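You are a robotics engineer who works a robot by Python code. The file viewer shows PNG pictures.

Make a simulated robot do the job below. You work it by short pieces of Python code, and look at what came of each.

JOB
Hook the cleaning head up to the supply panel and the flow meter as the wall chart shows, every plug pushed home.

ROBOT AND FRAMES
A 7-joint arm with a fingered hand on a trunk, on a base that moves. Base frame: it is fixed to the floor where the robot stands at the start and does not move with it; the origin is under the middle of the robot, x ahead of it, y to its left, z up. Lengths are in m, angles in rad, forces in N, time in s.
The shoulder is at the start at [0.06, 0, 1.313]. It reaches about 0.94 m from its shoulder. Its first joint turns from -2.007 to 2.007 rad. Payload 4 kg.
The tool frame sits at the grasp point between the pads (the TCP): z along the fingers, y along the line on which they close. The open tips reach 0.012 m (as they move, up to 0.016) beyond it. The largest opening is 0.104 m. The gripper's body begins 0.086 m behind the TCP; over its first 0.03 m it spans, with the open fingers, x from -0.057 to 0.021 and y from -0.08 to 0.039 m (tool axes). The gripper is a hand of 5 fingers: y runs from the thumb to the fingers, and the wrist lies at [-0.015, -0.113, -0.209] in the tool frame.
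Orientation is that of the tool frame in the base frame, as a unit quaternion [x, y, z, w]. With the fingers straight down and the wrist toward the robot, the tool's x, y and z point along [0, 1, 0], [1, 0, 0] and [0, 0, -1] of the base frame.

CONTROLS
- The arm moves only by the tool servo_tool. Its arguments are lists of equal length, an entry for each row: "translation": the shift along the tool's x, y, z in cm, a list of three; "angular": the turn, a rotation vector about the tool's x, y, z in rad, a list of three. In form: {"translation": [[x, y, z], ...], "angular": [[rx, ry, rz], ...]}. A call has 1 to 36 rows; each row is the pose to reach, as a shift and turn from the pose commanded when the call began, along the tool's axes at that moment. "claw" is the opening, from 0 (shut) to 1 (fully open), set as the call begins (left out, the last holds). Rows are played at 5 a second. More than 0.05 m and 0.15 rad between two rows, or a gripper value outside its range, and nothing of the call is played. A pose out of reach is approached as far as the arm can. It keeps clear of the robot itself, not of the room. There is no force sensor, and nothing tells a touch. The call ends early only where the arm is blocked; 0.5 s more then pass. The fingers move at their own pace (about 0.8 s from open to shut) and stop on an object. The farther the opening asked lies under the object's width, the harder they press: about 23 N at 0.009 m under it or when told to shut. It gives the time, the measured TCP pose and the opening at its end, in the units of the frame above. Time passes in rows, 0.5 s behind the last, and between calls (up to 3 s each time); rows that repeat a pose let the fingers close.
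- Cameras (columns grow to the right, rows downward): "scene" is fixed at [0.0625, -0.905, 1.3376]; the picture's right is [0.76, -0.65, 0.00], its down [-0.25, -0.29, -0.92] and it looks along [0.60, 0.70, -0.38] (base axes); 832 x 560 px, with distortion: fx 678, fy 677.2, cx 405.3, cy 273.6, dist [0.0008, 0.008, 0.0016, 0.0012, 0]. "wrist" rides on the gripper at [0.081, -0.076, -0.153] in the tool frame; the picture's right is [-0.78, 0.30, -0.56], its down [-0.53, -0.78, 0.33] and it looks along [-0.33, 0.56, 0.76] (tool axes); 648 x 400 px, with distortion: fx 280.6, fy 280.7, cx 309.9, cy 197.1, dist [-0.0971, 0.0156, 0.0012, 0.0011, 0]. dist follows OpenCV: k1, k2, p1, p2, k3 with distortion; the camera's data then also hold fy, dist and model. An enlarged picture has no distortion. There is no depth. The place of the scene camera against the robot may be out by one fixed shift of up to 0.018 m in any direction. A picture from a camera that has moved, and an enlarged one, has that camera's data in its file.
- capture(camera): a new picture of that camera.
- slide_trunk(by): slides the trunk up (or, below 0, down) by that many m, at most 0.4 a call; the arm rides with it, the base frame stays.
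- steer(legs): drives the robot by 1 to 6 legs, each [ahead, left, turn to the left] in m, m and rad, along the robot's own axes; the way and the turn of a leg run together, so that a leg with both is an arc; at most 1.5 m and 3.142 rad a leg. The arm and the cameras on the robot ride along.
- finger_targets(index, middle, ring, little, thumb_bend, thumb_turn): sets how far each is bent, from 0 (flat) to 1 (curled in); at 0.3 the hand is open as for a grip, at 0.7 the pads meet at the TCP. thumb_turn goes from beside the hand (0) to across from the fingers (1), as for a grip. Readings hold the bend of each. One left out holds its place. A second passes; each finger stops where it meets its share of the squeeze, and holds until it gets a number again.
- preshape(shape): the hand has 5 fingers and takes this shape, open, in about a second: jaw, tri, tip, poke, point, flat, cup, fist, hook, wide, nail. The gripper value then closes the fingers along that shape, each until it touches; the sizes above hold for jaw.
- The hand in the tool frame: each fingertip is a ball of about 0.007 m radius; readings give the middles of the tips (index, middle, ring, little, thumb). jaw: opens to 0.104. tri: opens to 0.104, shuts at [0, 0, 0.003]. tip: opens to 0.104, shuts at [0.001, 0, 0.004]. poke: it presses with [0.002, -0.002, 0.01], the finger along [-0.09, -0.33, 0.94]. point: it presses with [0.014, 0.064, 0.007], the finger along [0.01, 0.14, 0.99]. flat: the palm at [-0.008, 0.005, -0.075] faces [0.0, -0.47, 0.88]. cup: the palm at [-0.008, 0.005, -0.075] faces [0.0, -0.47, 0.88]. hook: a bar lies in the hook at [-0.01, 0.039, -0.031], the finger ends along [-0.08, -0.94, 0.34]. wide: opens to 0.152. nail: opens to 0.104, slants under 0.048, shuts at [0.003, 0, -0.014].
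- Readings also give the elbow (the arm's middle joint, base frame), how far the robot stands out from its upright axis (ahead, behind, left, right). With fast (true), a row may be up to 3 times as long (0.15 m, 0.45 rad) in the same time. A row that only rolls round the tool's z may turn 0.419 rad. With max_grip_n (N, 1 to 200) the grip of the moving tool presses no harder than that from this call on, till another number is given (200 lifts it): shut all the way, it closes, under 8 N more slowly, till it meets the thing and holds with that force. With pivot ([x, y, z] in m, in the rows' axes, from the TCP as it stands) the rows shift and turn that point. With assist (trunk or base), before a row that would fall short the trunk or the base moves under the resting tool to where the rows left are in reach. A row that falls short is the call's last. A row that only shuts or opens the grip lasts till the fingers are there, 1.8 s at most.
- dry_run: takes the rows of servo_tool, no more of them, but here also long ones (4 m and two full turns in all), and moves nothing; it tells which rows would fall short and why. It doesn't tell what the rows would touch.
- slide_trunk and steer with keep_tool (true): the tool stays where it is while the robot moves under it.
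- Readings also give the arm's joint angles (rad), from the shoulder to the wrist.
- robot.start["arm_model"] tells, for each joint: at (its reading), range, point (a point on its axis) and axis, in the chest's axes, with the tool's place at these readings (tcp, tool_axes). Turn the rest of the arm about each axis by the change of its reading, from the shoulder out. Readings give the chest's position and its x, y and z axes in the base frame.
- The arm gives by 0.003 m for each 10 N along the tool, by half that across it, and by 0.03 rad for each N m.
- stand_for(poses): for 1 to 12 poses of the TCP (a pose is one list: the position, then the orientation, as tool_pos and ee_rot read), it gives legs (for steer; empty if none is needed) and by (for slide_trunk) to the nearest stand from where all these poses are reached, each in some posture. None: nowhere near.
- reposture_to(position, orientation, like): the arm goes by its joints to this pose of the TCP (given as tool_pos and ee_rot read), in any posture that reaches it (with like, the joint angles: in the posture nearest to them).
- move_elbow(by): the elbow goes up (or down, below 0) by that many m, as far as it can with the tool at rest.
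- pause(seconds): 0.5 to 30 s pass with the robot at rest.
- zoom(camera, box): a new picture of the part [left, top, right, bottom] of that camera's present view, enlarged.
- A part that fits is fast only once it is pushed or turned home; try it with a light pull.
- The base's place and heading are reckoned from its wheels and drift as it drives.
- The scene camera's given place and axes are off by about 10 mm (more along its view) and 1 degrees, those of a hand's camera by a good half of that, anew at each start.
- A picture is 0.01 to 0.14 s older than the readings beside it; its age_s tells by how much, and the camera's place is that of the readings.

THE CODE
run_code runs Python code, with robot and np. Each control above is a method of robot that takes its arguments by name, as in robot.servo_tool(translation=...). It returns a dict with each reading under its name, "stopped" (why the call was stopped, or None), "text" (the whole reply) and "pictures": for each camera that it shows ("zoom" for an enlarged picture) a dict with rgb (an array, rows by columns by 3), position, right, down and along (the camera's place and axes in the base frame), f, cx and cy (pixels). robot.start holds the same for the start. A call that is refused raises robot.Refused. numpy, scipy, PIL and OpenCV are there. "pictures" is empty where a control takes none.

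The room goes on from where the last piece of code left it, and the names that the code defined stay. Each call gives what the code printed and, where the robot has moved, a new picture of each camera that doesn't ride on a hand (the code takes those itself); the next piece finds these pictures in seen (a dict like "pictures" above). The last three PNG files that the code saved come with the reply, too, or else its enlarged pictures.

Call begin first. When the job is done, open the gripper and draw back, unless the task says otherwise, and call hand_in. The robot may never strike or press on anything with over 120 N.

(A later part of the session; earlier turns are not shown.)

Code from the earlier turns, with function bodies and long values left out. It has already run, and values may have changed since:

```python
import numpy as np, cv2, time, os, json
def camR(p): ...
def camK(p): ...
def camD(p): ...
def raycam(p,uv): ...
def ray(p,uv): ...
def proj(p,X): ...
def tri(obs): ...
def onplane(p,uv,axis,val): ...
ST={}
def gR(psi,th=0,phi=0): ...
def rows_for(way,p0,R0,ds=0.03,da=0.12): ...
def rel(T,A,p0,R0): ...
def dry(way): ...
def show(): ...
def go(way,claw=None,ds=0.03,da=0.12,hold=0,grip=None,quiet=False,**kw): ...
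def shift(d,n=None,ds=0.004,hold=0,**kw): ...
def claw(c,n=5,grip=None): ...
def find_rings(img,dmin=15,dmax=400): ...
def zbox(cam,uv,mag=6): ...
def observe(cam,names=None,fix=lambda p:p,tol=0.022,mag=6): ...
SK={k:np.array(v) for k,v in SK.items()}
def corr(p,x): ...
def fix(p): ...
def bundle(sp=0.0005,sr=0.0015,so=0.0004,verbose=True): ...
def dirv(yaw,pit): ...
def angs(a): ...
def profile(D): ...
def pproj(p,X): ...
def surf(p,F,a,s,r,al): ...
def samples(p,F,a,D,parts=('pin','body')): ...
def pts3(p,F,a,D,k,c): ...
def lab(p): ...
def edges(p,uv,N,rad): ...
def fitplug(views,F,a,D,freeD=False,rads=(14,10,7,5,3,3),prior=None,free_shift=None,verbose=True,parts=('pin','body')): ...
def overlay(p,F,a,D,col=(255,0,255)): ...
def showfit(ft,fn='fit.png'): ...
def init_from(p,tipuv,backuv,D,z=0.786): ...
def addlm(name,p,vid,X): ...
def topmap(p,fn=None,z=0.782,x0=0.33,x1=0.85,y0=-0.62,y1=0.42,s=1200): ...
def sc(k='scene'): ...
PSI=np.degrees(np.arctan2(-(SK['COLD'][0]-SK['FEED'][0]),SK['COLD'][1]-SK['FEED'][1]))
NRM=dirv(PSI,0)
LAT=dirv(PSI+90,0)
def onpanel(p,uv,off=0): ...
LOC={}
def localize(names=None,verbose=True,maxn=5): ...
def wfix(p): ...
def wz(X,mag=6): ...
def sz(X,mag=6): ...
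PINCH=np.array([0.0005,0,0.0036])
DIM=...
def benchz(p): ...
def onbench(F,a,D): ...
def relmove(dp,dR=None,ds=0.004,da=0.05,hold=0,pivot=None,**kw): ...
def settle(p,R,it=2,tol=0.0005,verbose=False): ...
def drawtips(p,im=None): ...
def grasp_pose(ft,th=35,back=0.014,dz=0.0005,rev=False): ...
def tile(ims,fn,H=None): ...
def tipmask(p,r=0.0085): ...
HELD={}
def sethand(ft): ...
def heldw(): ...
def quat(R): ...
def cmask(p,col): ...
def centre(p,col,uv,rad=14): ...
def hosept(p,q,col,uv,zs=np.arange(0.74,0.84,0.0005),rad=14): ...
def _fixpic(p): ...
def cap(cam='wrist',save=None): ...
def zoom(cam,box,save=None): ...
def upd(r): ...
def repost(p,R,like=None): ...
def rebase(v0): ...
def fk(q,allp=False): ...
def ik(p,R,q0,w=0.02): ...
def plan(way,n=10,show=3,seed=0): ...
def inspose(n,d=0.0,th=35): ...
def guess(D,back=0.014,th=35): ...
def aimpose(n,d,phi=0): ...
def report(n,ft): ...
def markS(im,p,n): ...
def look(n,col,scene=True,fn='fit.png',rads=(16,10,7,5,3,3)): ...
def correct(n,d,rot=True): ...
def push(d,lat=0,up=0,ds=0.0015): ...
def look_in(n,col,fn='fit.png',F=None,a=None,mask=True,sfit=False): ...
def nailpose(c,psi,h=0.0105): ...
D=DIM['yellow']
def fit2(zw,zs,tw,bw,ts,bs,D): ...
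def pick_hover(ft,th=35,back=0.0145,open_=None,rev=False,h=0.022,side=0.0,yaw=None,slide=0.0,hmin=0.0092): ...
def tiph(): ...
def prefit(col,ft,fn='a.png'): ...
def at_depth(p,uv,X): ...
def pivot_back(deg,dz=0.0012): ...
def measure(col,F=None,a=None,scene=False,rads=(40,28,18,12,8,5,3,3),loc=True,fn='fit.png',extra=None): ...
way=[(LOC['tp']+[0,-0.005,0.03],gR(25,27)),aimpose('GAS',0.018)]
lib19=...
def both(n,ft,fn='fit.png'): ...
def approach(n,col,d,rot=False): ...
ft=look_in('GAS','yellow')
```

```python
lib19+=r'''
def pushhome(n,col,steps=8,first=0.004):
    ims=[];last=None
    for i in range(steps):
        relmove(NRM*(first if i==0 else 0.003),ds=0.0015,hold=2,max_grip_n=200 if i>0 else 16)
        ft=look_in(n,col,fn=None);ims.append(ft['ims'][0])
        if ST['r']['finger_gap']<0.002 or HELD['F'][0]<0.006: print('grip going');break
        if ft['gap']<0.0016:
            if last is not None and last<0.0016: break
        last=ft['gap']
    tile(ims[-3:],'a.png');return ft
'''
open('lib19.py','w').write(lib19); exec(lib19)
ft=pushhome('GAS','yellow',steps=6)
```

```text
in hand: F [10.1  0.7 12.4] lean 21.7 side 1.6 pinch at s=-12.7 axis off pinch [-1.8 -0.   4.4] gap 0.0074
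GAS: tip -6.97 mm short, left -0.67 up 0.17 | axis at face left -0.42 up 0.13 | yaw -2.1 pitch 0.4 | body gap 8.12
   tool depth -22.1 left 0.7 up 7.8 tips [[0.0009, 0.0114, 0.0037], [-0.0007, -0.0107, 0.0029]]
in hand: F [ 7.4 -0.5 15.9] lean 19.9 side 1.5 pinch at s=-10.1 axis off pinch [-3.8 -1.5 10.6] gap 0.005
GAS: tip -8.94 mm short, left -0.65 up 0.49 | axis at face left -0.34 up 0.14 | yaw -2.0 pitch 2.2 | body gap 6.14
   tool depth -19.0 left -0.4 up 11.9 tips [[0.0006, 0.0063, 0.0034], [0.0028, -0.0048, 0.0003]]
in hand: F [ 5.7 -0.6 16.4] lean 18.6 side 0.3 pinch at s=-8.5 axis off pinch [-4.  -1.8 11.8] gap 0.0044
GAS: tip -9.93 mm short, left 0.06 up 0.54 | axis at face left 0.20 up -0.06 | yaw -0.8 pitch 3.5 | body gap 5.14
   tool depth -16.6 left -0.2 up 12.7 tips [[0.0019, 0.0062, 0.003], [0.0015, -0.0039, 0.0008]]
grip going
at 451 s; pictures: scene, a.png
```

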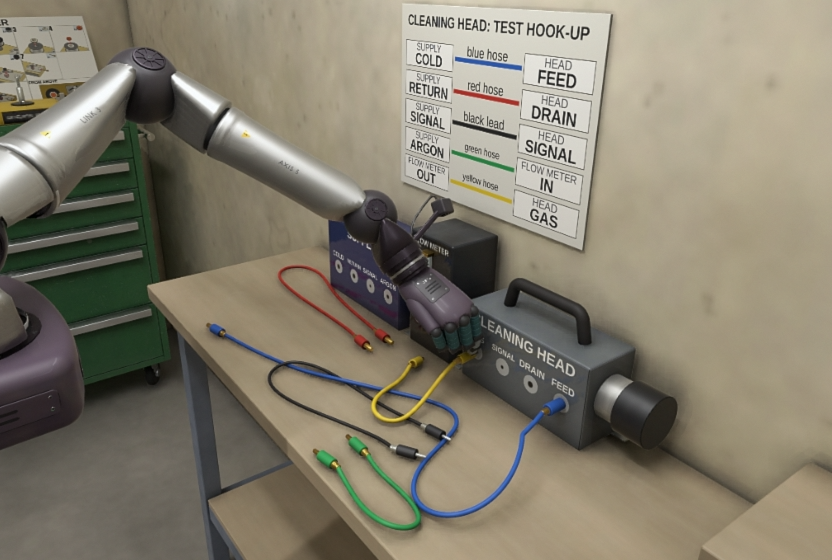

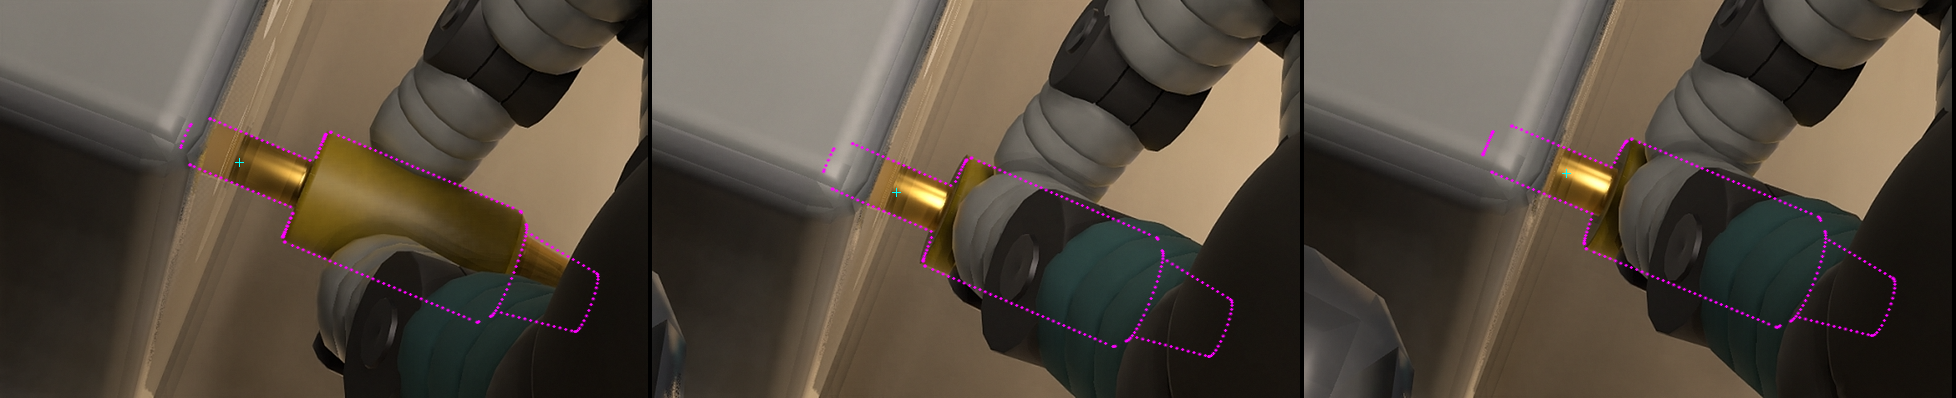

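```python
lib19+=r'''
def regrip_pose(n,gap,th=32,back=0.0155,deep=0.0005):
    R=gR(PSI,th);c=SK[n]-NRM*(gap+back)-[0,0,deep];return c-R@PINCH,R
def fine(p,R=None,tol=0.0006,it=4):
    for i in range(it):
        localize(verbose=False,maxn=3);e=np.array(p)-LOC['tp']
        if np.linalg.norm(e)<tol: break
        relmove(e*(1 if np.linalg.norm(e)>0.003 else 0.6),None if (R is None or i>0) else R@LOC['tR'].T,hold=2,ds=0.003)
    else: localize(verbose=False,maxn=3)
    print('fine err',np.round((np.array(p)-LOC['tp'])*1e3,1))
'''
open('lib19.py','w').write(lib19); exec(lib19)
relmove(-NRM*0.003+[0,0,0.002],hold=1)
claw(0.23,n=5)
p,R=regrip_pose('GAS',0.0055)
go((p,R),ds=0.004,da=0.05,hold=2);fine(p,R)
ft=look_in('GAS','yellow',F=SK['GAS']-NRM*0.0055,a=NRM)
```

```text
gap 0.0243 tips [[-0.0002, 0.0194, 0.0034], [-0.0083, -0.0039, -0.0478], [0.0006, -0.0201, 0.003]] p [ 0.6917 -0.298   0.8431]
at [ 0.6844 -0.2983  0.834 ] err mm [ 0.6 -0.   1.2] rot deg [-0.42 -0.27  0.08] gap 0.0243
fine err [-0.5  0.8  0.5]
in hand: F [12.8 -0.8 10.8] lean 28.8 side 0.2 pinch at s=-14.7 axis off pinch [-0.3 -0.5  0.5] gap 0.0243
GAS: tip -8.83 mm short, left -0.09 up 0.42 | axis at face left -0.03 up -0.10 | yaw -0.4 pitch 3.3 | body gap 6.24
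   tool depth -22.8 left -0.8 up 1.8 tips [[-0.0002, 0.0194, 0.0034], [0.0006, -0.0201, 0.003]]
at 458 s; pictures: scene, fit.png
```

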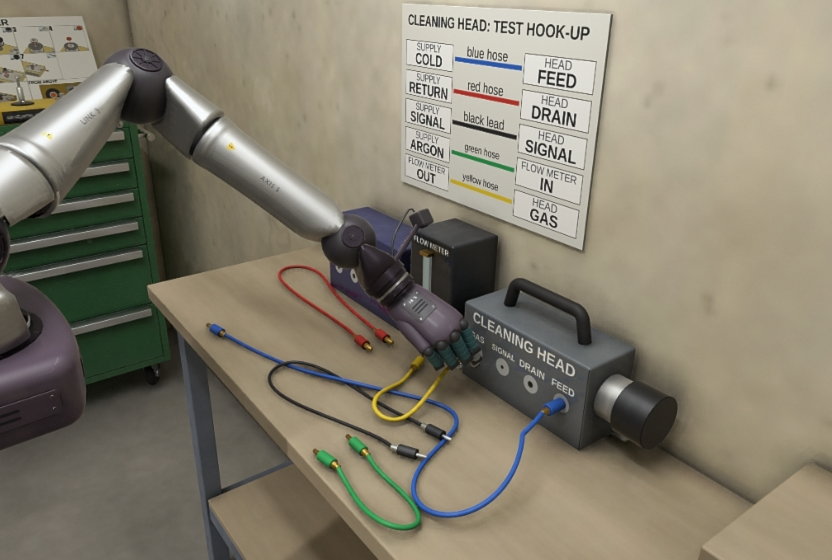

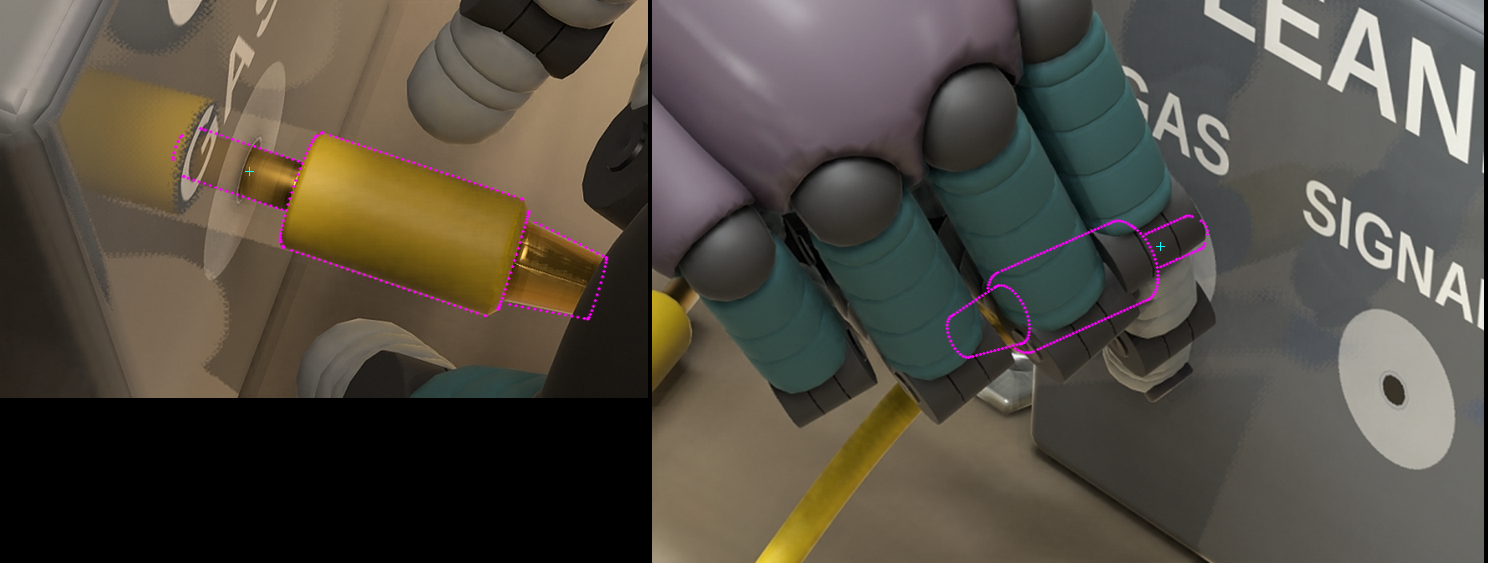

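```python
relmove(-NRM*0.001+LAT*0.0003+[0,0,-0.0006],hold=1)
claw(0,n=6,grip=200)
lib19=lib19.replace("max_grip_n=200 if i>0 else 16","max_grip_n=200");open('lib19.py','w').write(lib19); exec(lib19)
ft=pushhome('GAS','yellow',steps=7,first=0.003)
```

```text
gap 0.0079 tips [[0.0012, 0.0104, 0.0039], [-0.0079, -0.002, -0.059], [0.0, -0.0118, 0.0029]] p [ 0.6853 -0.2981  0.8345]
in hand: F [13.7 -0.5  9.4] lean 33.4 side -2.2 pinch at s=-14.6 axis off pinch [ 1.   0.5 -1.4] gap 0.0065
GAS: tip -9.22 mm short, left 0.18 up -0.01 | axis at face left -0.12 up 0.20 | yaw 1.9 pitch -1.3 | body gap 5.87
   tool depth -22.5 left -0.8 up 1.0 tips [[0.0012, 0.0104, 0.0039], [-0.0001, -0.0114, 0.0017]]
in hand: F [13.3 -1.4  7.8] lean 32.4 side -3.6 pinch at s=-14.1 axis off pinch [ 1.7  0.2 -2.7] gap 0.0065
GAS: tip -9.17 mm short, left 0.20 up 0.17 | axis at face left -0.31 up 0.27 | yaw 3.2 pitch -0.6 | body gap 5.90
   tool depth -21.4 left -2.0 up -0.0 tips [[0.0009, 0.0088, 0.0042], [-0.0014, -0.0103, 0.0018]]
in hand: F [12.8 -1.6  7. ] lean 32.0 side -3.8 pinch at s=-13.4 axis off pinch [ 2.1  0.4 -3.3] gap 0.0064
GAS: tip -9.69 mm short, left 0.23 up 0.16 | axis at face left -0.33 up 0.22 | yaw 3.3 pitch -0.3 | body gap 5.39
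   tool depth -20.0 left -2.1 up -0.6 tips [[0.0009, 0.0088, 0.0042], [-0.002, -0.011, 0.0022]]
in hand: F [12.4 -1.2  2.5] lean 33.7 side -2.7 pinch at s=-11.2 axis off pinch [ 3.5  0.2 -5.3] gap 0.0066
GAS: tip -10.87 mm short, left 0.18 up -0.18 | axis at face left -0.24 up 0.23 | yaw 2.2 pitch -2.2 | body gap 4.21
   tool depth -16.1 left -1.5 up -4.0 tips [[0.0009, 0.0072, 0.0026], [-0.0017, -0.0089, 0.0005]]
in hand: F [12.1 -1.4  1.1] lean 33.7 side -2.8 pinch at s=-9.9 axis off pinch [ 4.2  1.  -6.1] gap 0.0066
GAS: tip -10.87 mm short, left 0.06 up -0.10 | axis at face left -0.38 up 0.31 | yaw 2.3 pitch -2.2 | body gap 4.21
   tool depth -15.1 left -1.8 up -4.9 tips [[0.0011, 0.0052, 0.0031], [-0.0017, -0.0089, 0.0005]]
in hand: F [12.6 -0.7  0.6] lean 34.7 side -3.4 pinch at s=-10.4 axis off pinch [ 4.7  0.2 -6.7] gap 0.0072
GAS: tip -14.30 mm short, left 0.47 up -0.69 | axis at face left -0.21 up 0.12 | yaw 2.7 pitch -3.2 | body gap 0.76
   tool depth -11.8 left -0.8 up -5.9 tips [[0.0016, 0.0066, 0.0028], [-0.0028, -0.0071, 0.0002]]
in hand: F [14.7 -1.4  0.7] lean 29.6 side -6.6 pinch at s=-13.3 axis off pinch [ 4.2  0.4 -7.2] gap 0.0074
GAS: tip -18.27 mm short, left 1.64 up 0.67 | axis at face left -0.23 up 0.09 | yaw 5.8 pitch 1.8 | body gap -3.25
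   tool depth -9.7 left -1.1 up -6.8 tips [[0.002, 0.0048, 0.0032], [-0.004, -0.0053, -0.0004]]
at 468 s; pictures: scene, a.png
```

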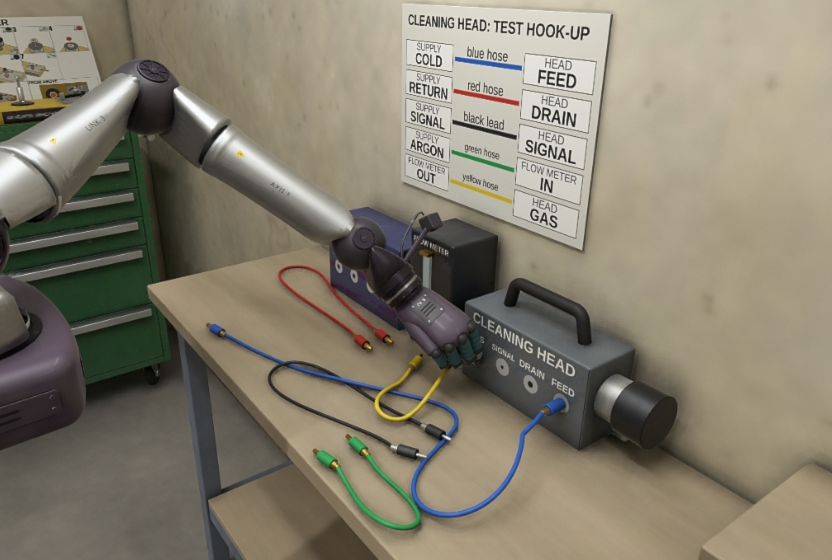

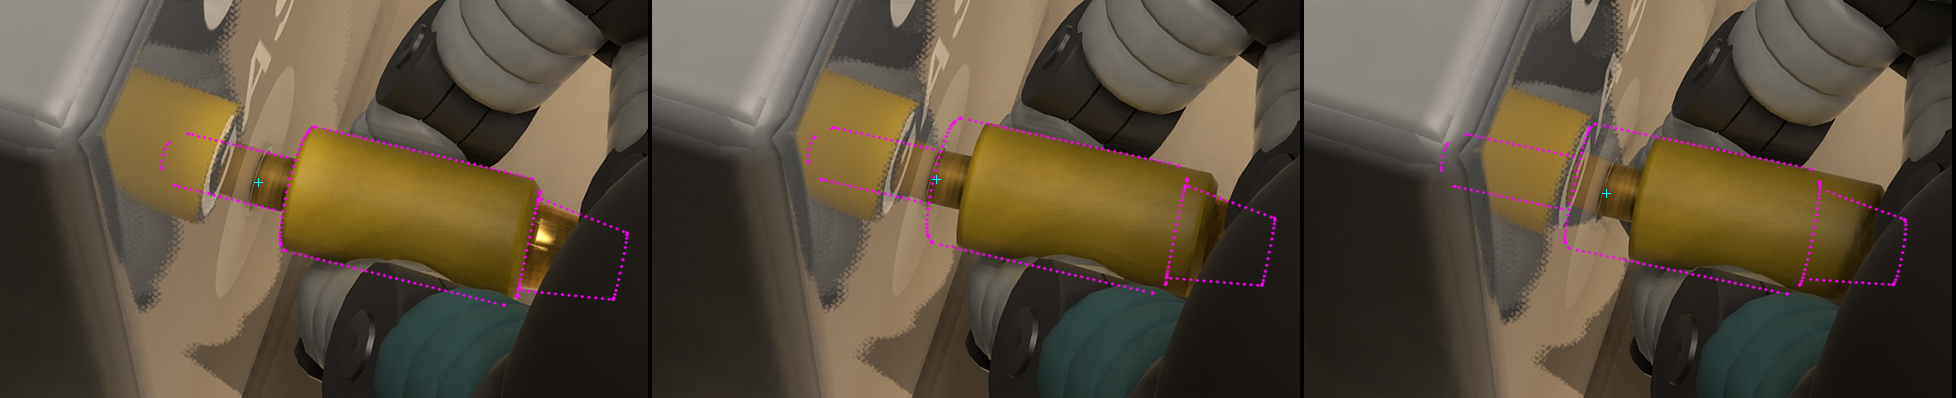

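```python
relmove(-NRM*0.009,ds=0.002,hold=1)
claw(0.23,n=5)
p,R=regrip_pose('GAS',0.0045,th=28,back=0.0315,deep=0.0)
go((p,R),ds=0.004,da=0.05,hold=2);fine(p,R)
ft=look_in('GAS','yellow',F=SK['GAS']-NRM*0.0045,a=NRM)
```

```text
gap 0.0247 tips [[0.0, 0.0191, 0.0036], [-0.0092, -0.0035, -0.0469], [-0.0001, -0.0203, 0.0022]] p [ 0.6974 -0.2994  0.8356]
at [ 0.6714 -0.2969  0.8362] err mm [-1.2 -0.3 -0.3] rot deg [-0.16  0.02  0.11] gap 0.0246
fine err [ 0.5 -0.2  0.8]
in hand: F [29.3  0.1 17.4] lean 29.6 side -0.2 pinch at s=-32.7 axis off pinch [ 0.9  0.8 -1.6] gap 0.0246
GAS: tip -10.53 mm short, left 0.09 up 0.10 | axis at face left 0.07 up 0.38 | yaw 0.2 pitch -1.5 | body gap 4.56
   tool depth -38.6 left 0.2 up 2.1 tips [[0.0, 0.0191, 0.0036], [-0.0001, -0.0203, 0.0022]]
at 475 s; pictures: scene, fit.png
```

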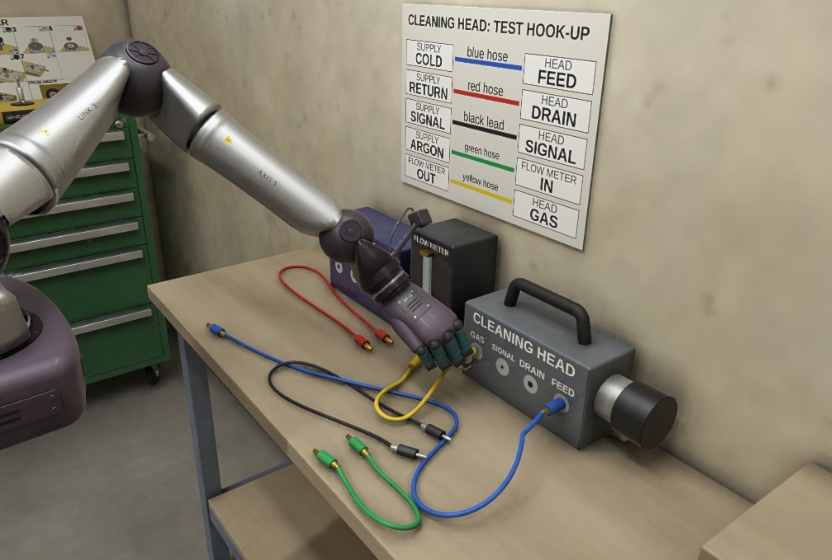

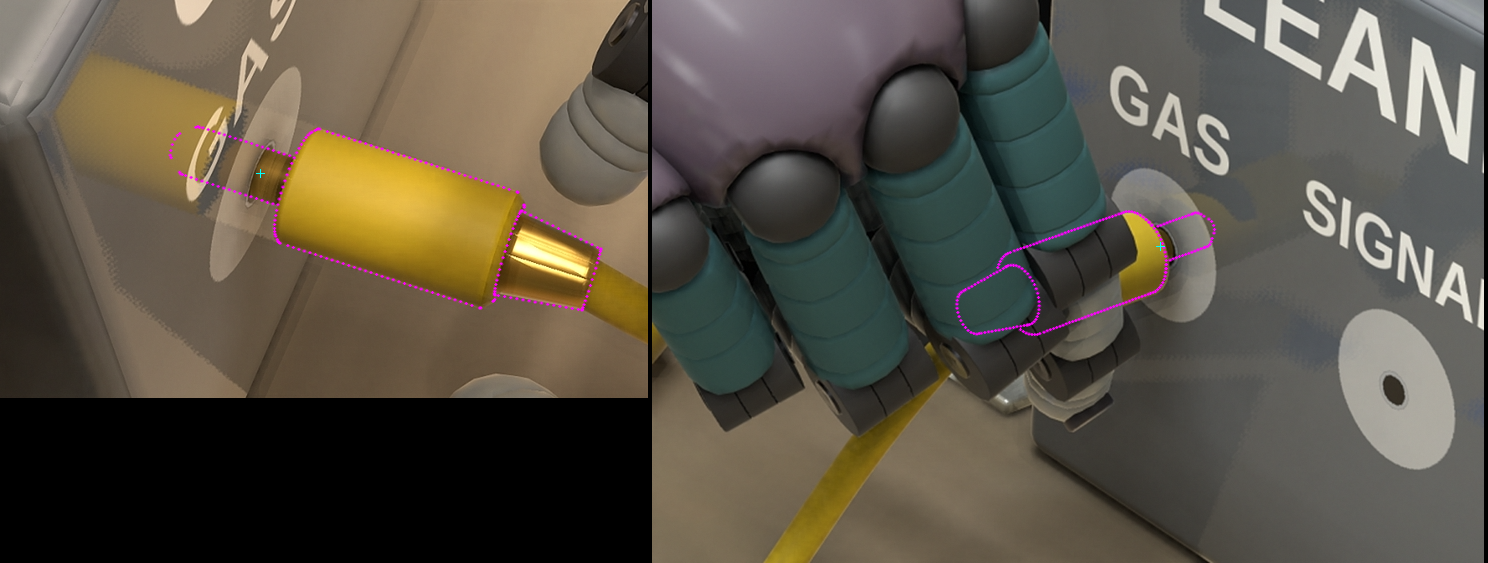

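```python
lib19+=r'''
def look_in(n,col,fn='fit.png',gap=None,mask=True,sfit=False,hand=True):
    """plug in socket: searches the gap along the socket's axis"""
    localize(verbose=False,maxn=3);D=DIM[col];g0=ST.get('gap',0.005) if gap is None else gap
    F=SK[n]-NRM*g0;z=wz(F-NRM*0.008,6);s=sz(SK[n]-NRM*0.02,9)
    if mask: tipmask(z)
    def pr(F,a,D):
        h=F+a*((SK[n]-F)@NRM)/(a@NRM)-SK[n];return [h@LAT*4e3,h[2]*4e3,(a@LAT)*40,a[2]*40]
    best=None
    for g in (g0,g0-0.002,g0-0.004,g0+0.002,0.0):
        if g<-0.0005: continue
        ft=fitplug([z,s] if sfit else [z],SK[n]-NRM*g,NRM,D,rads=(14,10,7,5,3,3),prior=pr,parts=('body',),verbose=False,free_shift=[1e-4,1e-4] if sfit else None)
        if best is None or ft['inl']>best['inl']+0.02: best=ft
    ft=best
    if hand: sethand(ft)
    ft['e'],ft['ang']=report(n,ft);ST['gap']=ft['gap']=(SK[n]-ft['F'])@NRM
    ft['ims']=[markS(overlay(p,ft['F'],ft['a'],D),p,n) for p in (z,s)];ft['raw']=[z['rgb'],s['rgb']]
    print('   inl %.2f'%ft['inl'],'tool depth %.1f left %.1f up %.1f'%tuple((LOC['tp']-SK[n])@np.c_[NRM,LAT,[0,0,1]]*1e3),'tips',[ST['r']['fingertips'][i] for i in (0,4)])
    if fn: tile(ft['ims'],fn)
    return ft
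'''
open('lib19.py','w').write(lib19); exec(lib19)
p,R=regrip_pose('GAS',0.0045,th=28,back=0.031,deep=-0.0013);fine(p)
claw(0,n=6,grip=200);ims=[]
ft=look_in('GAS','yellow',gap=0.0045,fn=None);ims.append(ft['ims'][0])
for i in range(2):
    push(0.004);ft=look_in('GAS','yellow',fn=None);ims.append(ft['ims'][0])
tile(ims,'a.png')
```

```text
fine err [-0.9  0.1  0.5]
gap 0.0016 tips [[0.0007, 0.0073, 0.0037], [-0.0081, -0.0032, -0.0574], [-0.0001, -0.0103, 0.0031]] p [ 0.6715 -0.2983  0.8378]
in hand: F [27.7 -1.3 18.7] lean 27.8 side 0.6 pinch at s=-31.4 axis off pinch [-0.3 -0.1  0.7] gap 0.0016
GAS: tip -10.48 mm short, left 0.10 up 0.33 | axis at face left 0.25 up 0.28 | yaw -0.8 pitch 0.3 | body gap 4.62
   inl 0.85 tool depth -37.9 left -0.9 up 3.7 tips [[0.0007, 0.0073, 0.0037], [-0.0001, -0.0103, 0.0031]]
in hand: F [27.8 -1.7 17.3] lean 26.2 side 0.1 pinch at s=-30.8 axis off pinch [-0.1 -0.2  0.3] gap 0.0016
GAS: tip -10.47 mm short, left 0.15 up 0.44 | axis at face left 0.23 up 0.17 | yaw -0.4 pitch 1.5 | body gap 4.63
   inl 0.81 tool depth -37.3 left -1.2 up 2.4 tips [[0.0007, 0.0073, 0.0037], [-0.0001, -0.0103, 0.0031]]
in hand: F [27.6 -2.4 16.3] lean 26.1 side -1.0 pinch at s=-30.5 axis off pinch [-0.2 -0.6  0.4] gap 0.0016
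GAS: tip -10.86 mm short, left 0.20 up 0.45 | axis at face left 0.10 up 0.16 | yaw 0.5 pitch 1.5 | body gap 4.24
   inl 0.77 tool depth -36.3 left -2.1 up 1.8 tips [[0.0007, 0.0073, 0.0037], [0.0002, -0.0099, 0.0014]]
at 483 s; pictures: scene, a.png
```

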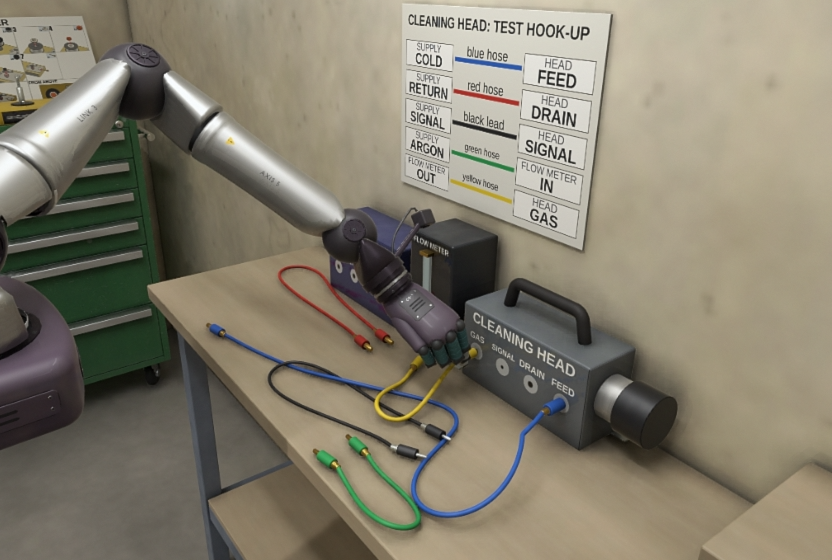

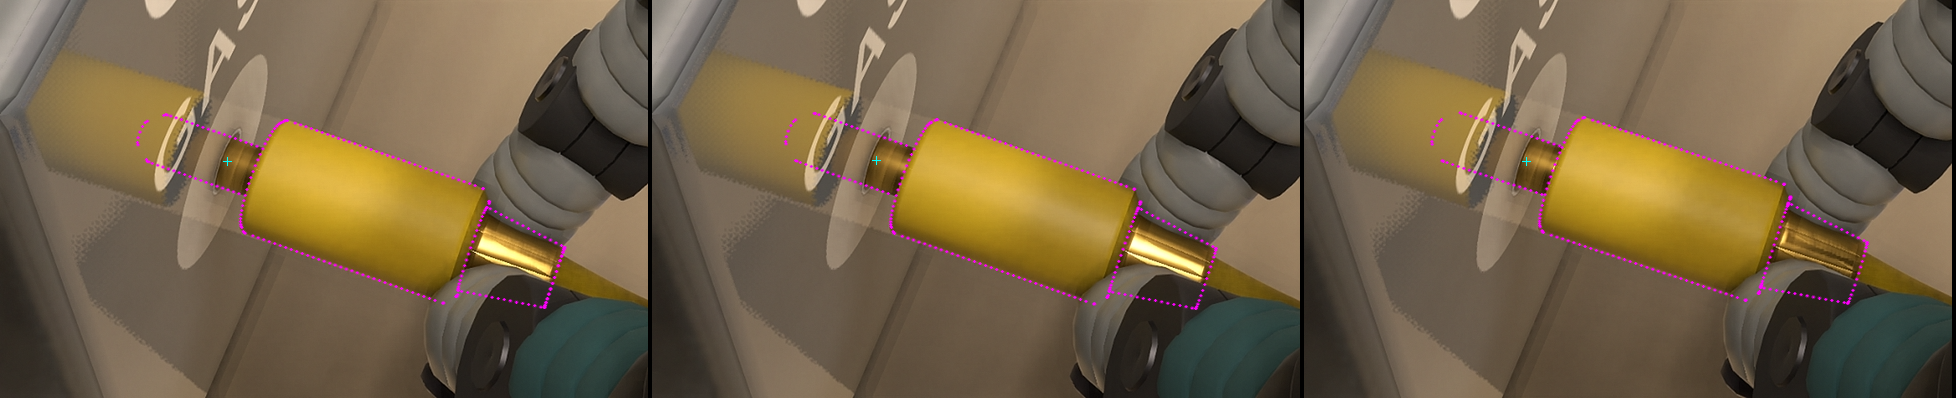

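```python
ims=[];push(0.0,lat=0.001,up=0.0018)
for i in range(3):
    push(0.002,lat=0.0004,up=0.0006);ft=look_in('GAS','yellow',fn=None);ims.append(ft['ims'][0]);print('   th %.2f'%np.degrees(np.arcsin(LOC['tR'][2,0])))
    if ft['gap']<0.0007: break
tile(ims,'a.png')
```

```text
in hand: F [27.  -1.4 18.7] lean 28.1 side -0.0 pinch at s=-31.0 axis off pinch [-0.8 -0.1  1.5] gap 0.0016
GAS: tip -15.35 mm short, left 0.05 up 0.10 | axis at face left 0.17 up 0.26 | yaw -0.5 pitch -0.6 | body gap -0.25
   inl 0.83 tool depth -32.3 left -0.9 up 4.3 tips [[0.0007, 0.0073, 0.0037], [0.0002, -0.0099, 0.0014]]
   th 27.56
at 485 s; pictures: scene, a.png
```

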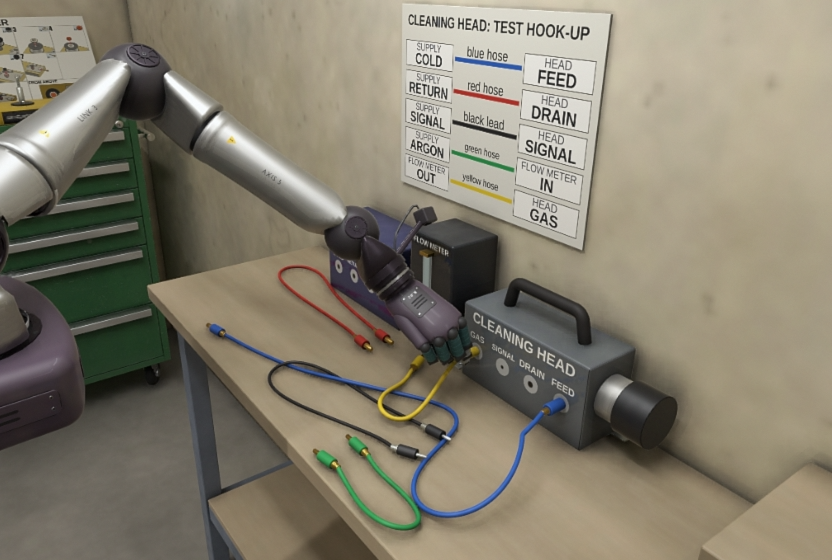

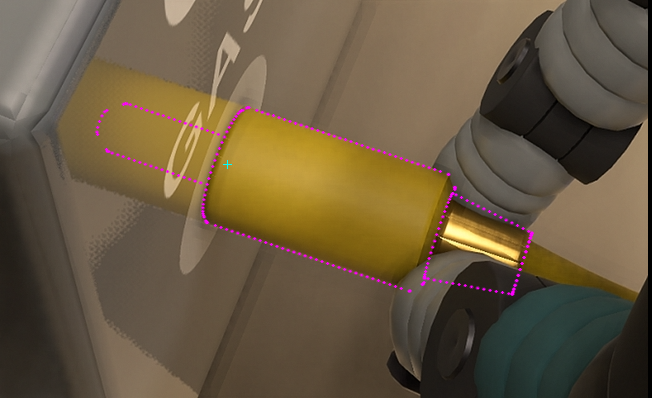

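```python
push(-0.005,lat=-0.0012,up=-0.002)
claw(0.22,n=5)
relmove(-NRM*0.008+[0,0,0.04],ds=0.008)
go(((0.62,-0.235,0.875),gR(35,28)),hold=2);upd(robot.move_elbow(by=0.1));show()
ft=look_in('GAS','yellow',gap=0,mask=False,hand=False,sfit=True,fn='g.png')
w=wfix(LOC['full']);zy=wz([0.655,-0.21,0.785],3.5);sy=sz([0.655,-0.22,0.785],7);tile([zy['rgb'],sy['rgb']],'a.png')
```

```text
gap 0.0251 tips [[-0.0003, 0.0188, 0.0042], [-0.0073, -0.0043, -0.0463], [-0.0004, -0.0186, 0.0033]] p [ 0.6763 -0.2973  0.8366]
at [ 0.6193 -0.2366  0.8761] err mm [ 0.7  1.6 -1.1] rot deg [-0.2   0.1   0.06] gap 0.0247
NOTE: out of reach, approached as far as the arm can: row 1
p [ 0.6192 -0.2365  0.8761] gap 0.0247 q [-0.11, 0.707, -0.321, 2.059, 0.103, -0.356, 0.962] elbow [0.3329, -0.1218, 1.3703]
GAS: tip -15.57 mm short, left -0.11 up 0.14 | axis at face left -0.01 up 0.08 | yaw -0.4 pitch 0.2 | body gap -0.47
   inl 0.93 tool depth -93.3 left 56.8 up 42.6 tips [[-0.0003, 0.0188, 0.0042], [-0.0004, -0.0186, 0.0033]]
at 493 s; pictures: scene, g.png, a.png
```

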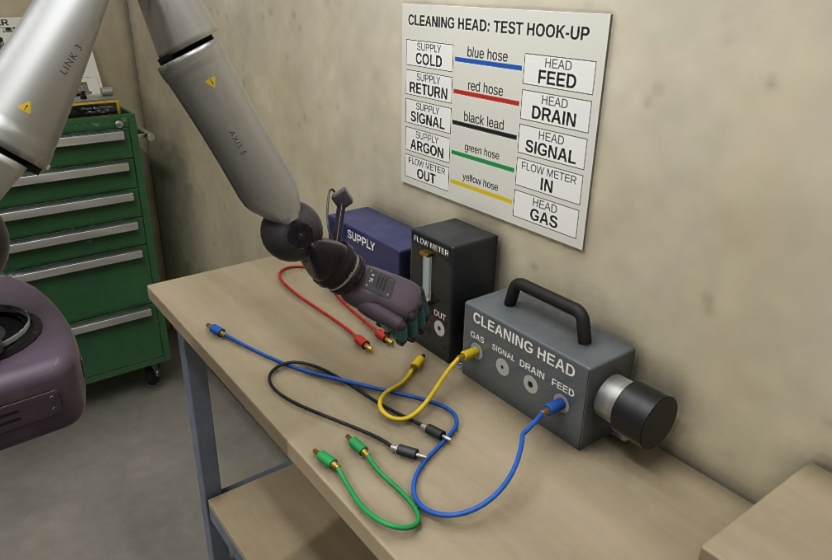

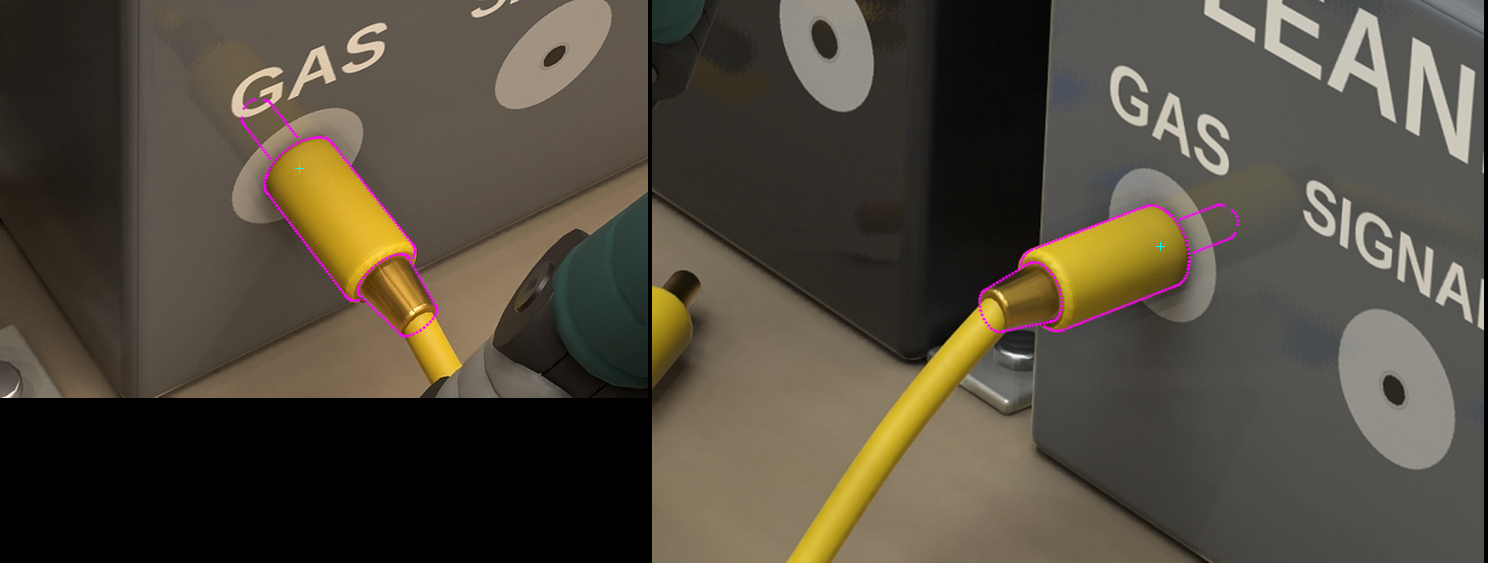

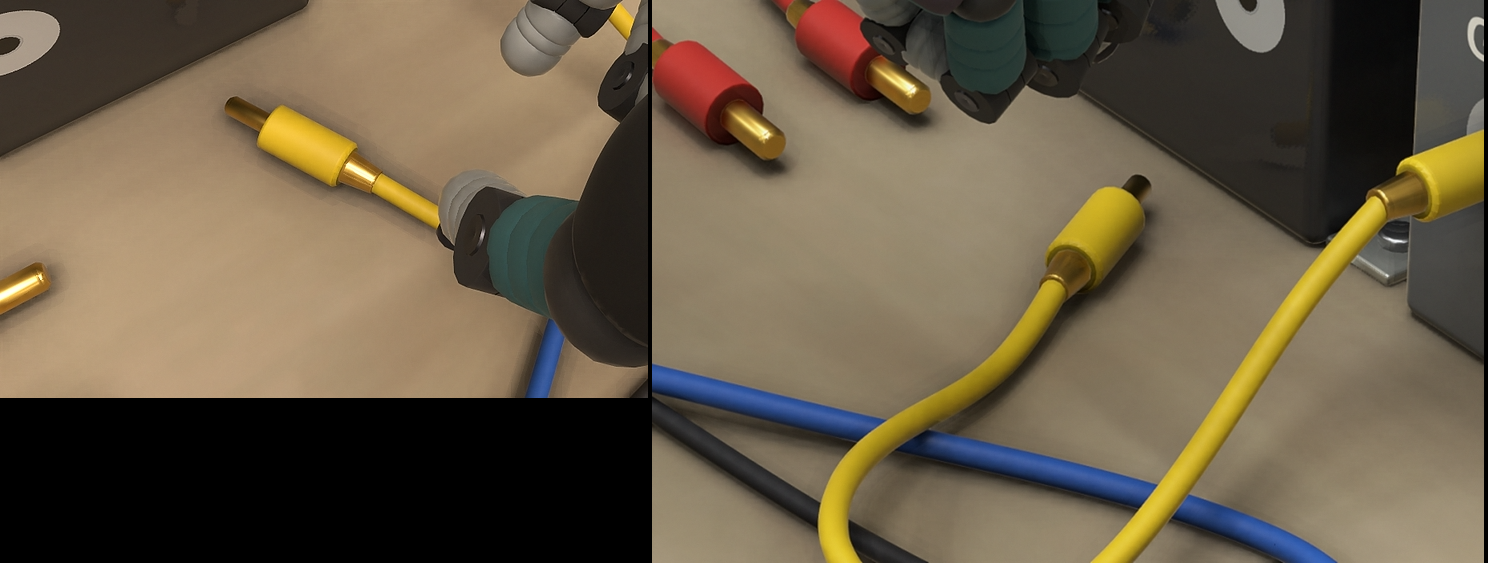

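```python
lib19+=r'''
REAL=np.array([-0.0003,0,0.0049])
def sethand(ft):
    HELD.update(F=LOC['tR'].T@(ft['F']-LOC['tp']),a=LOC['tR'].T@ft['a'],D=ft['D'])
    a=HELD['a'];s=(REAL-HELD['F'])@a;off=HELD['F']+s*a-REAL;HELD['off']=off@np.array([-a[2],0,a[0]]);HELD['s']=s
    print('in hand: F',np.round(HELD['F']*1000,1),'lean %.1f side %.1f'%(np.degrees(np.arctan2(a[2],a[0])),np.degrees(np.arcsin(a[1]))),'s=%.1f'%(s*1000),'below pads %.1f'%(HELD['off']*1e3),'y %.1f'%(off[1]*1e3),'gap',ST['r']['finger_gap'])
'''
open('lib19.py','w').write(lib19); exec(lib19)
f1=fit2(zy,sy,(229,104),(376,183),(487,183),(400,285),D)
gp,gr=pick_hover(f1,th=30,open_=0.2,back=0.016,hmin=0.0088);show()
f=prefit('yellow',f1,fn='p.png');ims=[]
claw(0,n=8,grip=6);ft=measure('yellow',fn=None);ims.append(ft['im'])
relmove([0,0,0.008],hold=2,max_grip_n=11);ft=measure('yellow',fn=None);ims.append(ft['im'])
tile(ims,'a.png')
```

```text
tri [ 0.   0.3 50.6]
F [ 0.6825 -0.205   0.7853] yaw,pitch [26.1 -0. ] D [ 6.9  26.    2.92 15.1 ] inl [(0, 'pin', 41, 41), (0, 'body', 115, 115), (1, 'pin', 19, 27), (1, 'body', 117, 119)] sd [0.09 0.07 0.1  0.06 0.11] shifts [-0.04  0.02 -0.03  0.04 -0.02  0.03]
at [ 0.6677 -0.2117  0.8121] err mm [-1.6 -1.3 -0.1] rot deg [-0.09 -0.04  0.11] gap 0.02
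hover err [ -0.1   0.1 -11.9]
low err [-0.9  1.  -4.2]
down err [-0.1  0.1 -2.3] gap 0.0217 tip heights [11.6 11.3]
p [ 0.666  -0.2138  0.7927] gap 0.0217 q [-0.291, 1.033, -0.393, 1.841, 0.456, -0.377, 1.009] elbow [0.3947, -0.0566, 1.2822]
in hand: F [12.4 -0.4 14.6] lean 30.1 side -0.1 s=-15.9 below pads 2.1 y -0.4 gap 0.0217
gap 0.0093 tips [[0.0008, 0.0098, 0.0032], [-0.0088, -0.0029, -0.0575], [0.0008, -0.0145, 0.0036]] p [ 0.6675 -0.2111  0.7923]
inl 0.68 in hand: F [12.  -1.3 13.8] lean 29.9 side 3.1 s=-15.0 below pads 1.6 y -2.1 gap 0.0093
inl 0.70 in hand: F [11.2 -1.3 14.5] lean 29.8 side -0.1 s=-14.8 below pads 2.7 y -1.3 gap 0.0076
at 501 s; pictures: scene, p.png, a.png
```

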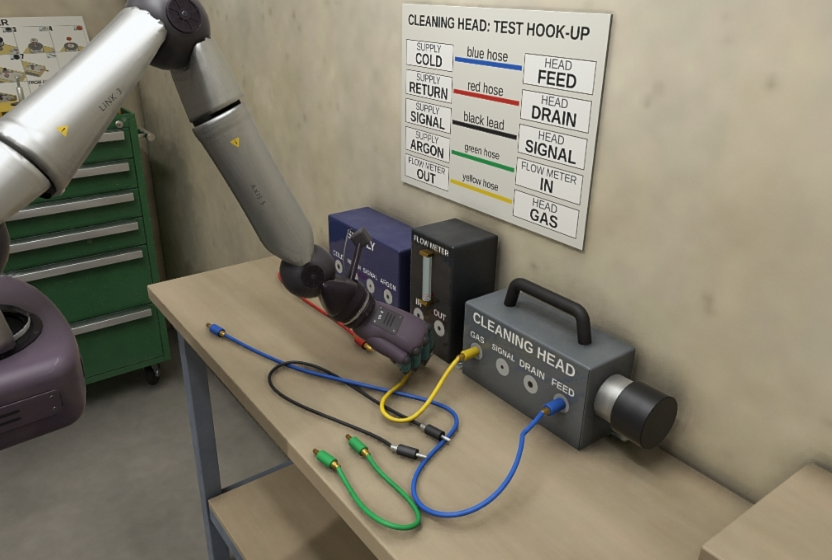

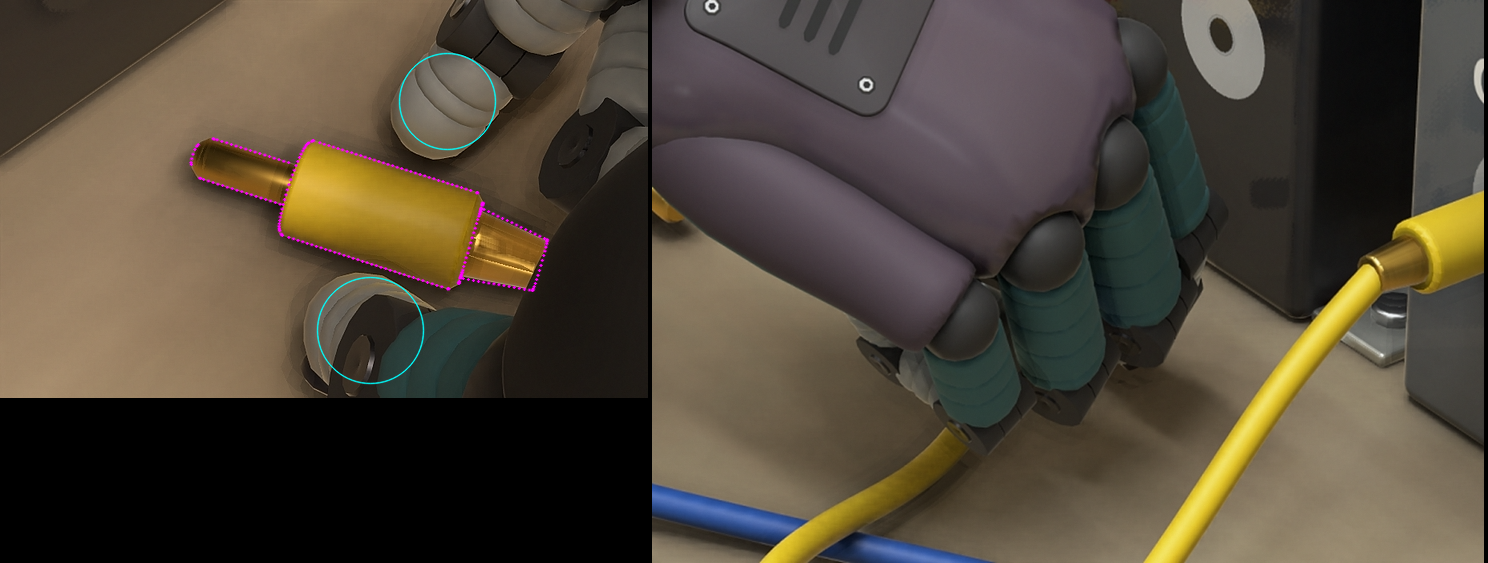

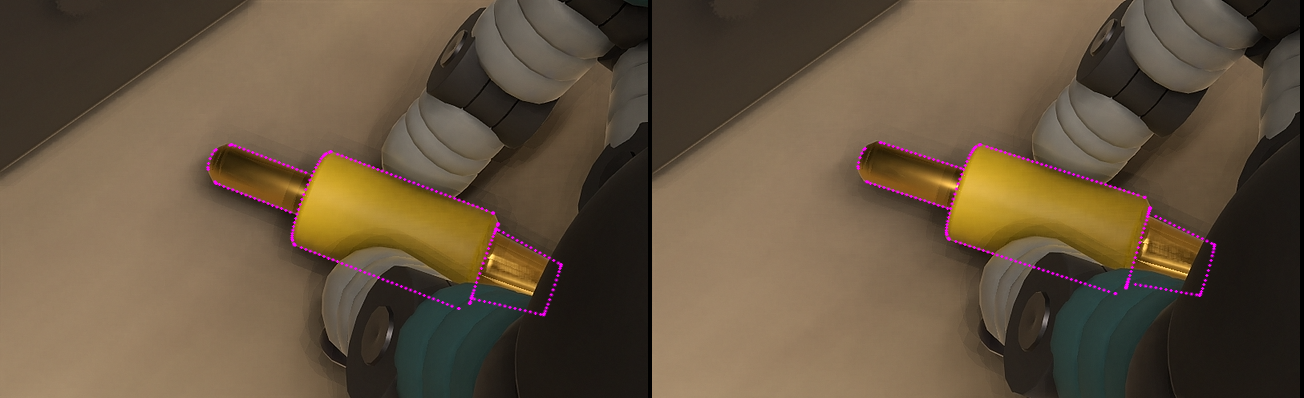

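```python
lib20=r'''
def meas(n,col):
    localize(verbose=False,maxn=3);ft=measure(col,loc=False,fn=None);ft['e'],ft['ang']=report(n,ft)
    if ft['inl']<0.4 or ST['r']['finger_gap']<0.002 or HELD['off']>0.0055: both(n,ft);raise SystemExit('grip or fit is doubtful')
    return ft
def align(n,col,tol=0.0006,d=0.0025):
    ft=meas(n,col)
    correct(n,0.007,rot=True);ft=meas(n,col)
    if np.abs(ft['ang']).max()>3.0: correct(n,0.005,rot=True);ft=meas(n,col)
    for i in range(7):
        e=ft['e'];r=np.hypot(*e[1:])
        if r<tol and e[0]<d+0.0015: break
        g=np.where(np.abs(e[1:])>0.002,0.85,0.55)*(np.abs(e[1:])>0.0003)
        relmove(NRM*(e[0]-d)*(abs(e[0]-d)>0.001)-LAT*e[1]*g[0]-np.array([0,0,e[2]*g[1]]),hold=2,ds=0.003);ft=meas(n,col)
    else: both(n,ft);raise SystemExit('not aligned')
    both(n,ft,'al.png');return ft
def start_in(n,col,ft,depth=0.0075):
    push(ft['e'][0]+depth,lat=-ft['e'][1]*0.3,up=-ft['e'][2]*0.3+0.0002)
    return look_in(n,col,gap=DIM[col][3]-depth+0.002)
def seat(n,col,maxsteps=9,th=30):
    D=DIM[col];claw((2*D[0]+0.009)/0.104,n=5)
    ft=look_in(n,col,fn=None);g=ft['gap']
    if g>D[3]-0.003: raise SystemExit('plug is barely in')
    R=gR(PSI,th);c=ft['F']-ft['a']*0.031;c=c-R@REAL
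    go((c,R),ds=0.004,da=0.05,hold=2,quiet=True);fine(c,R)
    claw(0,n=6,grip=200);ft=look_in(n,col,fn=None);ims=[ft['ims'][0]]
    p0=LOC['tp'].copy();g0=ft['gap'];cmd=np.zeros(3);B=np.c_[NRM,LAT,[0,0,1]]
    for i in range(maxsteps):
        m=(LOC['tp']-p0)@B;lag=cmd[0]-m[0]
        if lag>0.0125: print('too much lag');break
        st=np.array([0.003,np.clip(-m[1]*0.6,-0.001,0.001)+0.0003*(lag>0.002),np.clip(-m[2]*0.6,-0.0012,0.0012)+0.0004*(lag>0.002)])
        cmd+=st;relmove(B@st,ds=0.0015,hold=2);ft=look_in(n,col,fn=None);ims.append(ft['ims'][0])
        if ft['gap']<0.0004: break
        if abs(HELD['off'])>0.0035 or HELD['s']>-0.026: print('grip slides');break
    m=(LOC['tp']-p0)@B;print('cmd',np.round(cmd*1e3,1),'moved',np.round(m*1e3,1))
    tile([ims[0],ims[-2],ims[-1]],'a.png');ST['unload']=B@np.array([m[0]-cmd[0]+0.0007,-cmd[1],-cmd[2]]);return ft
def letgo(col):
    relmove(ST.pop('unload',np.zeros(3)),ds=0.002,hold=1);claw((2*DIM[col][0]+0.009)/0.104,n=5);relmove(-NRM*0.008+[0,0,0.04],ds=0.008)
'''
open('lib20.py','w').write(lib20); exec(lib20)
way=[(LOC['tp']+[-0.005,0,0.025],gR(15,30)),aimpose('OUT',0.016)]
print(dry(way+[aimpose('OUT',-0.02)])['text'][:100])
go(way,ds=0.007,da=0.06,hold=2);show()
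ft=align('OUT','yellow');ft=start_in('OUT','yellow',ft)
```

```text
every row is in reach
fingertips at the last pose, as now bent (base frame): [[0.701, -0.223, 0.838]
at [ 0.6652 -0.2112  0.8416] err mm [ 1.   1.2 -1.5] rot deg [0.23 0.39 0.13] gap 0.0078
p [ 0.6652 -0.2112  0.8416] gap 0.0078 q [-0.944, 1.464, -1.227, 1.723, 1.019, 0.482, 1.424] elbow [0.308, 0.132, 1.1356]
inl 0.71 in hand: F [11.7 -1.  14.4] lean 26.2 side 0.1 s=-14.9 below pads 3.2 y -1.0 gap 0.0078
OUT: tip 18.04 mm short, left -1.65 up 2.23 | axis at face left -1.76 up 3.40 | yaw -0.3 pitch 3.7 | body gap 33.11
inl 0.69 in hand: F [11.7 -0.9 14.3] lean 25.7 side 0.6 s=-14.9 below pads 3.2 y -1.1 gap 0.0078
OUT: tip 5.72 mm short, left -0.31 up 0.24 | axis at face left -0.35 up 0.31 | yaw -0.5 pitch 0.8 | body gap 20.82
inl 0.67 in hand: F [11.7 -0.8 14.4] lean 26.1 side 0.9 s=-14.9 below pads 3.2 y -1.1 gap 0.0078
OUT: tip 2.71 mm short, left -0.43 up -0.76 | axis at face left -0.46 up -0.75 | yaw -0.8 pitch 0.3 | body gap 17.80
inl 0.66 in hand: F [11.7 -0.8 14.4] lean 25.9 side 0.8 s=-14.9 below pads 3.3 y -1.1 gap 0.0078
OUT: tip 2.63 mm short, left -0.34 up -0.65 | axis at face left -0.37 up -0.63 | yaw -0.7 pitch 0.4 | body gap 17.73
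inl 0.65 in hand: F [11.7 -0.8 14.4] lean 26.0 side 0.9 s=-14.9 below pads 3.3 y -1.1 gap 0.0078
OUT: tip 2.34 mm short, left -0.24 up -0.33 | axis at face left -0.27 up -0.31 | yaw -0.8 pitch 0.4 | body gap 17.43
in hand: F [11.  -1.1 14. ] lean 27.2 side -1.2 s=-14.2 below pads 2.9 y -0.8 gap 0.0088
OUT: tip -5.27 mm short, left -0.02 up 0.13 | axis at face left -0.14 up 0.21 | yaw 1.2 pitch -0.9 | body gap 9.82
   inl 0.48 tool depth -25.9 left -1.4 up 8.0 tips [[0.0015, 0.0095, 0.0042], [0.0009, -0.0116, 0.0036]]
at 510 s; pictures: scene, al.png, fit.png
```

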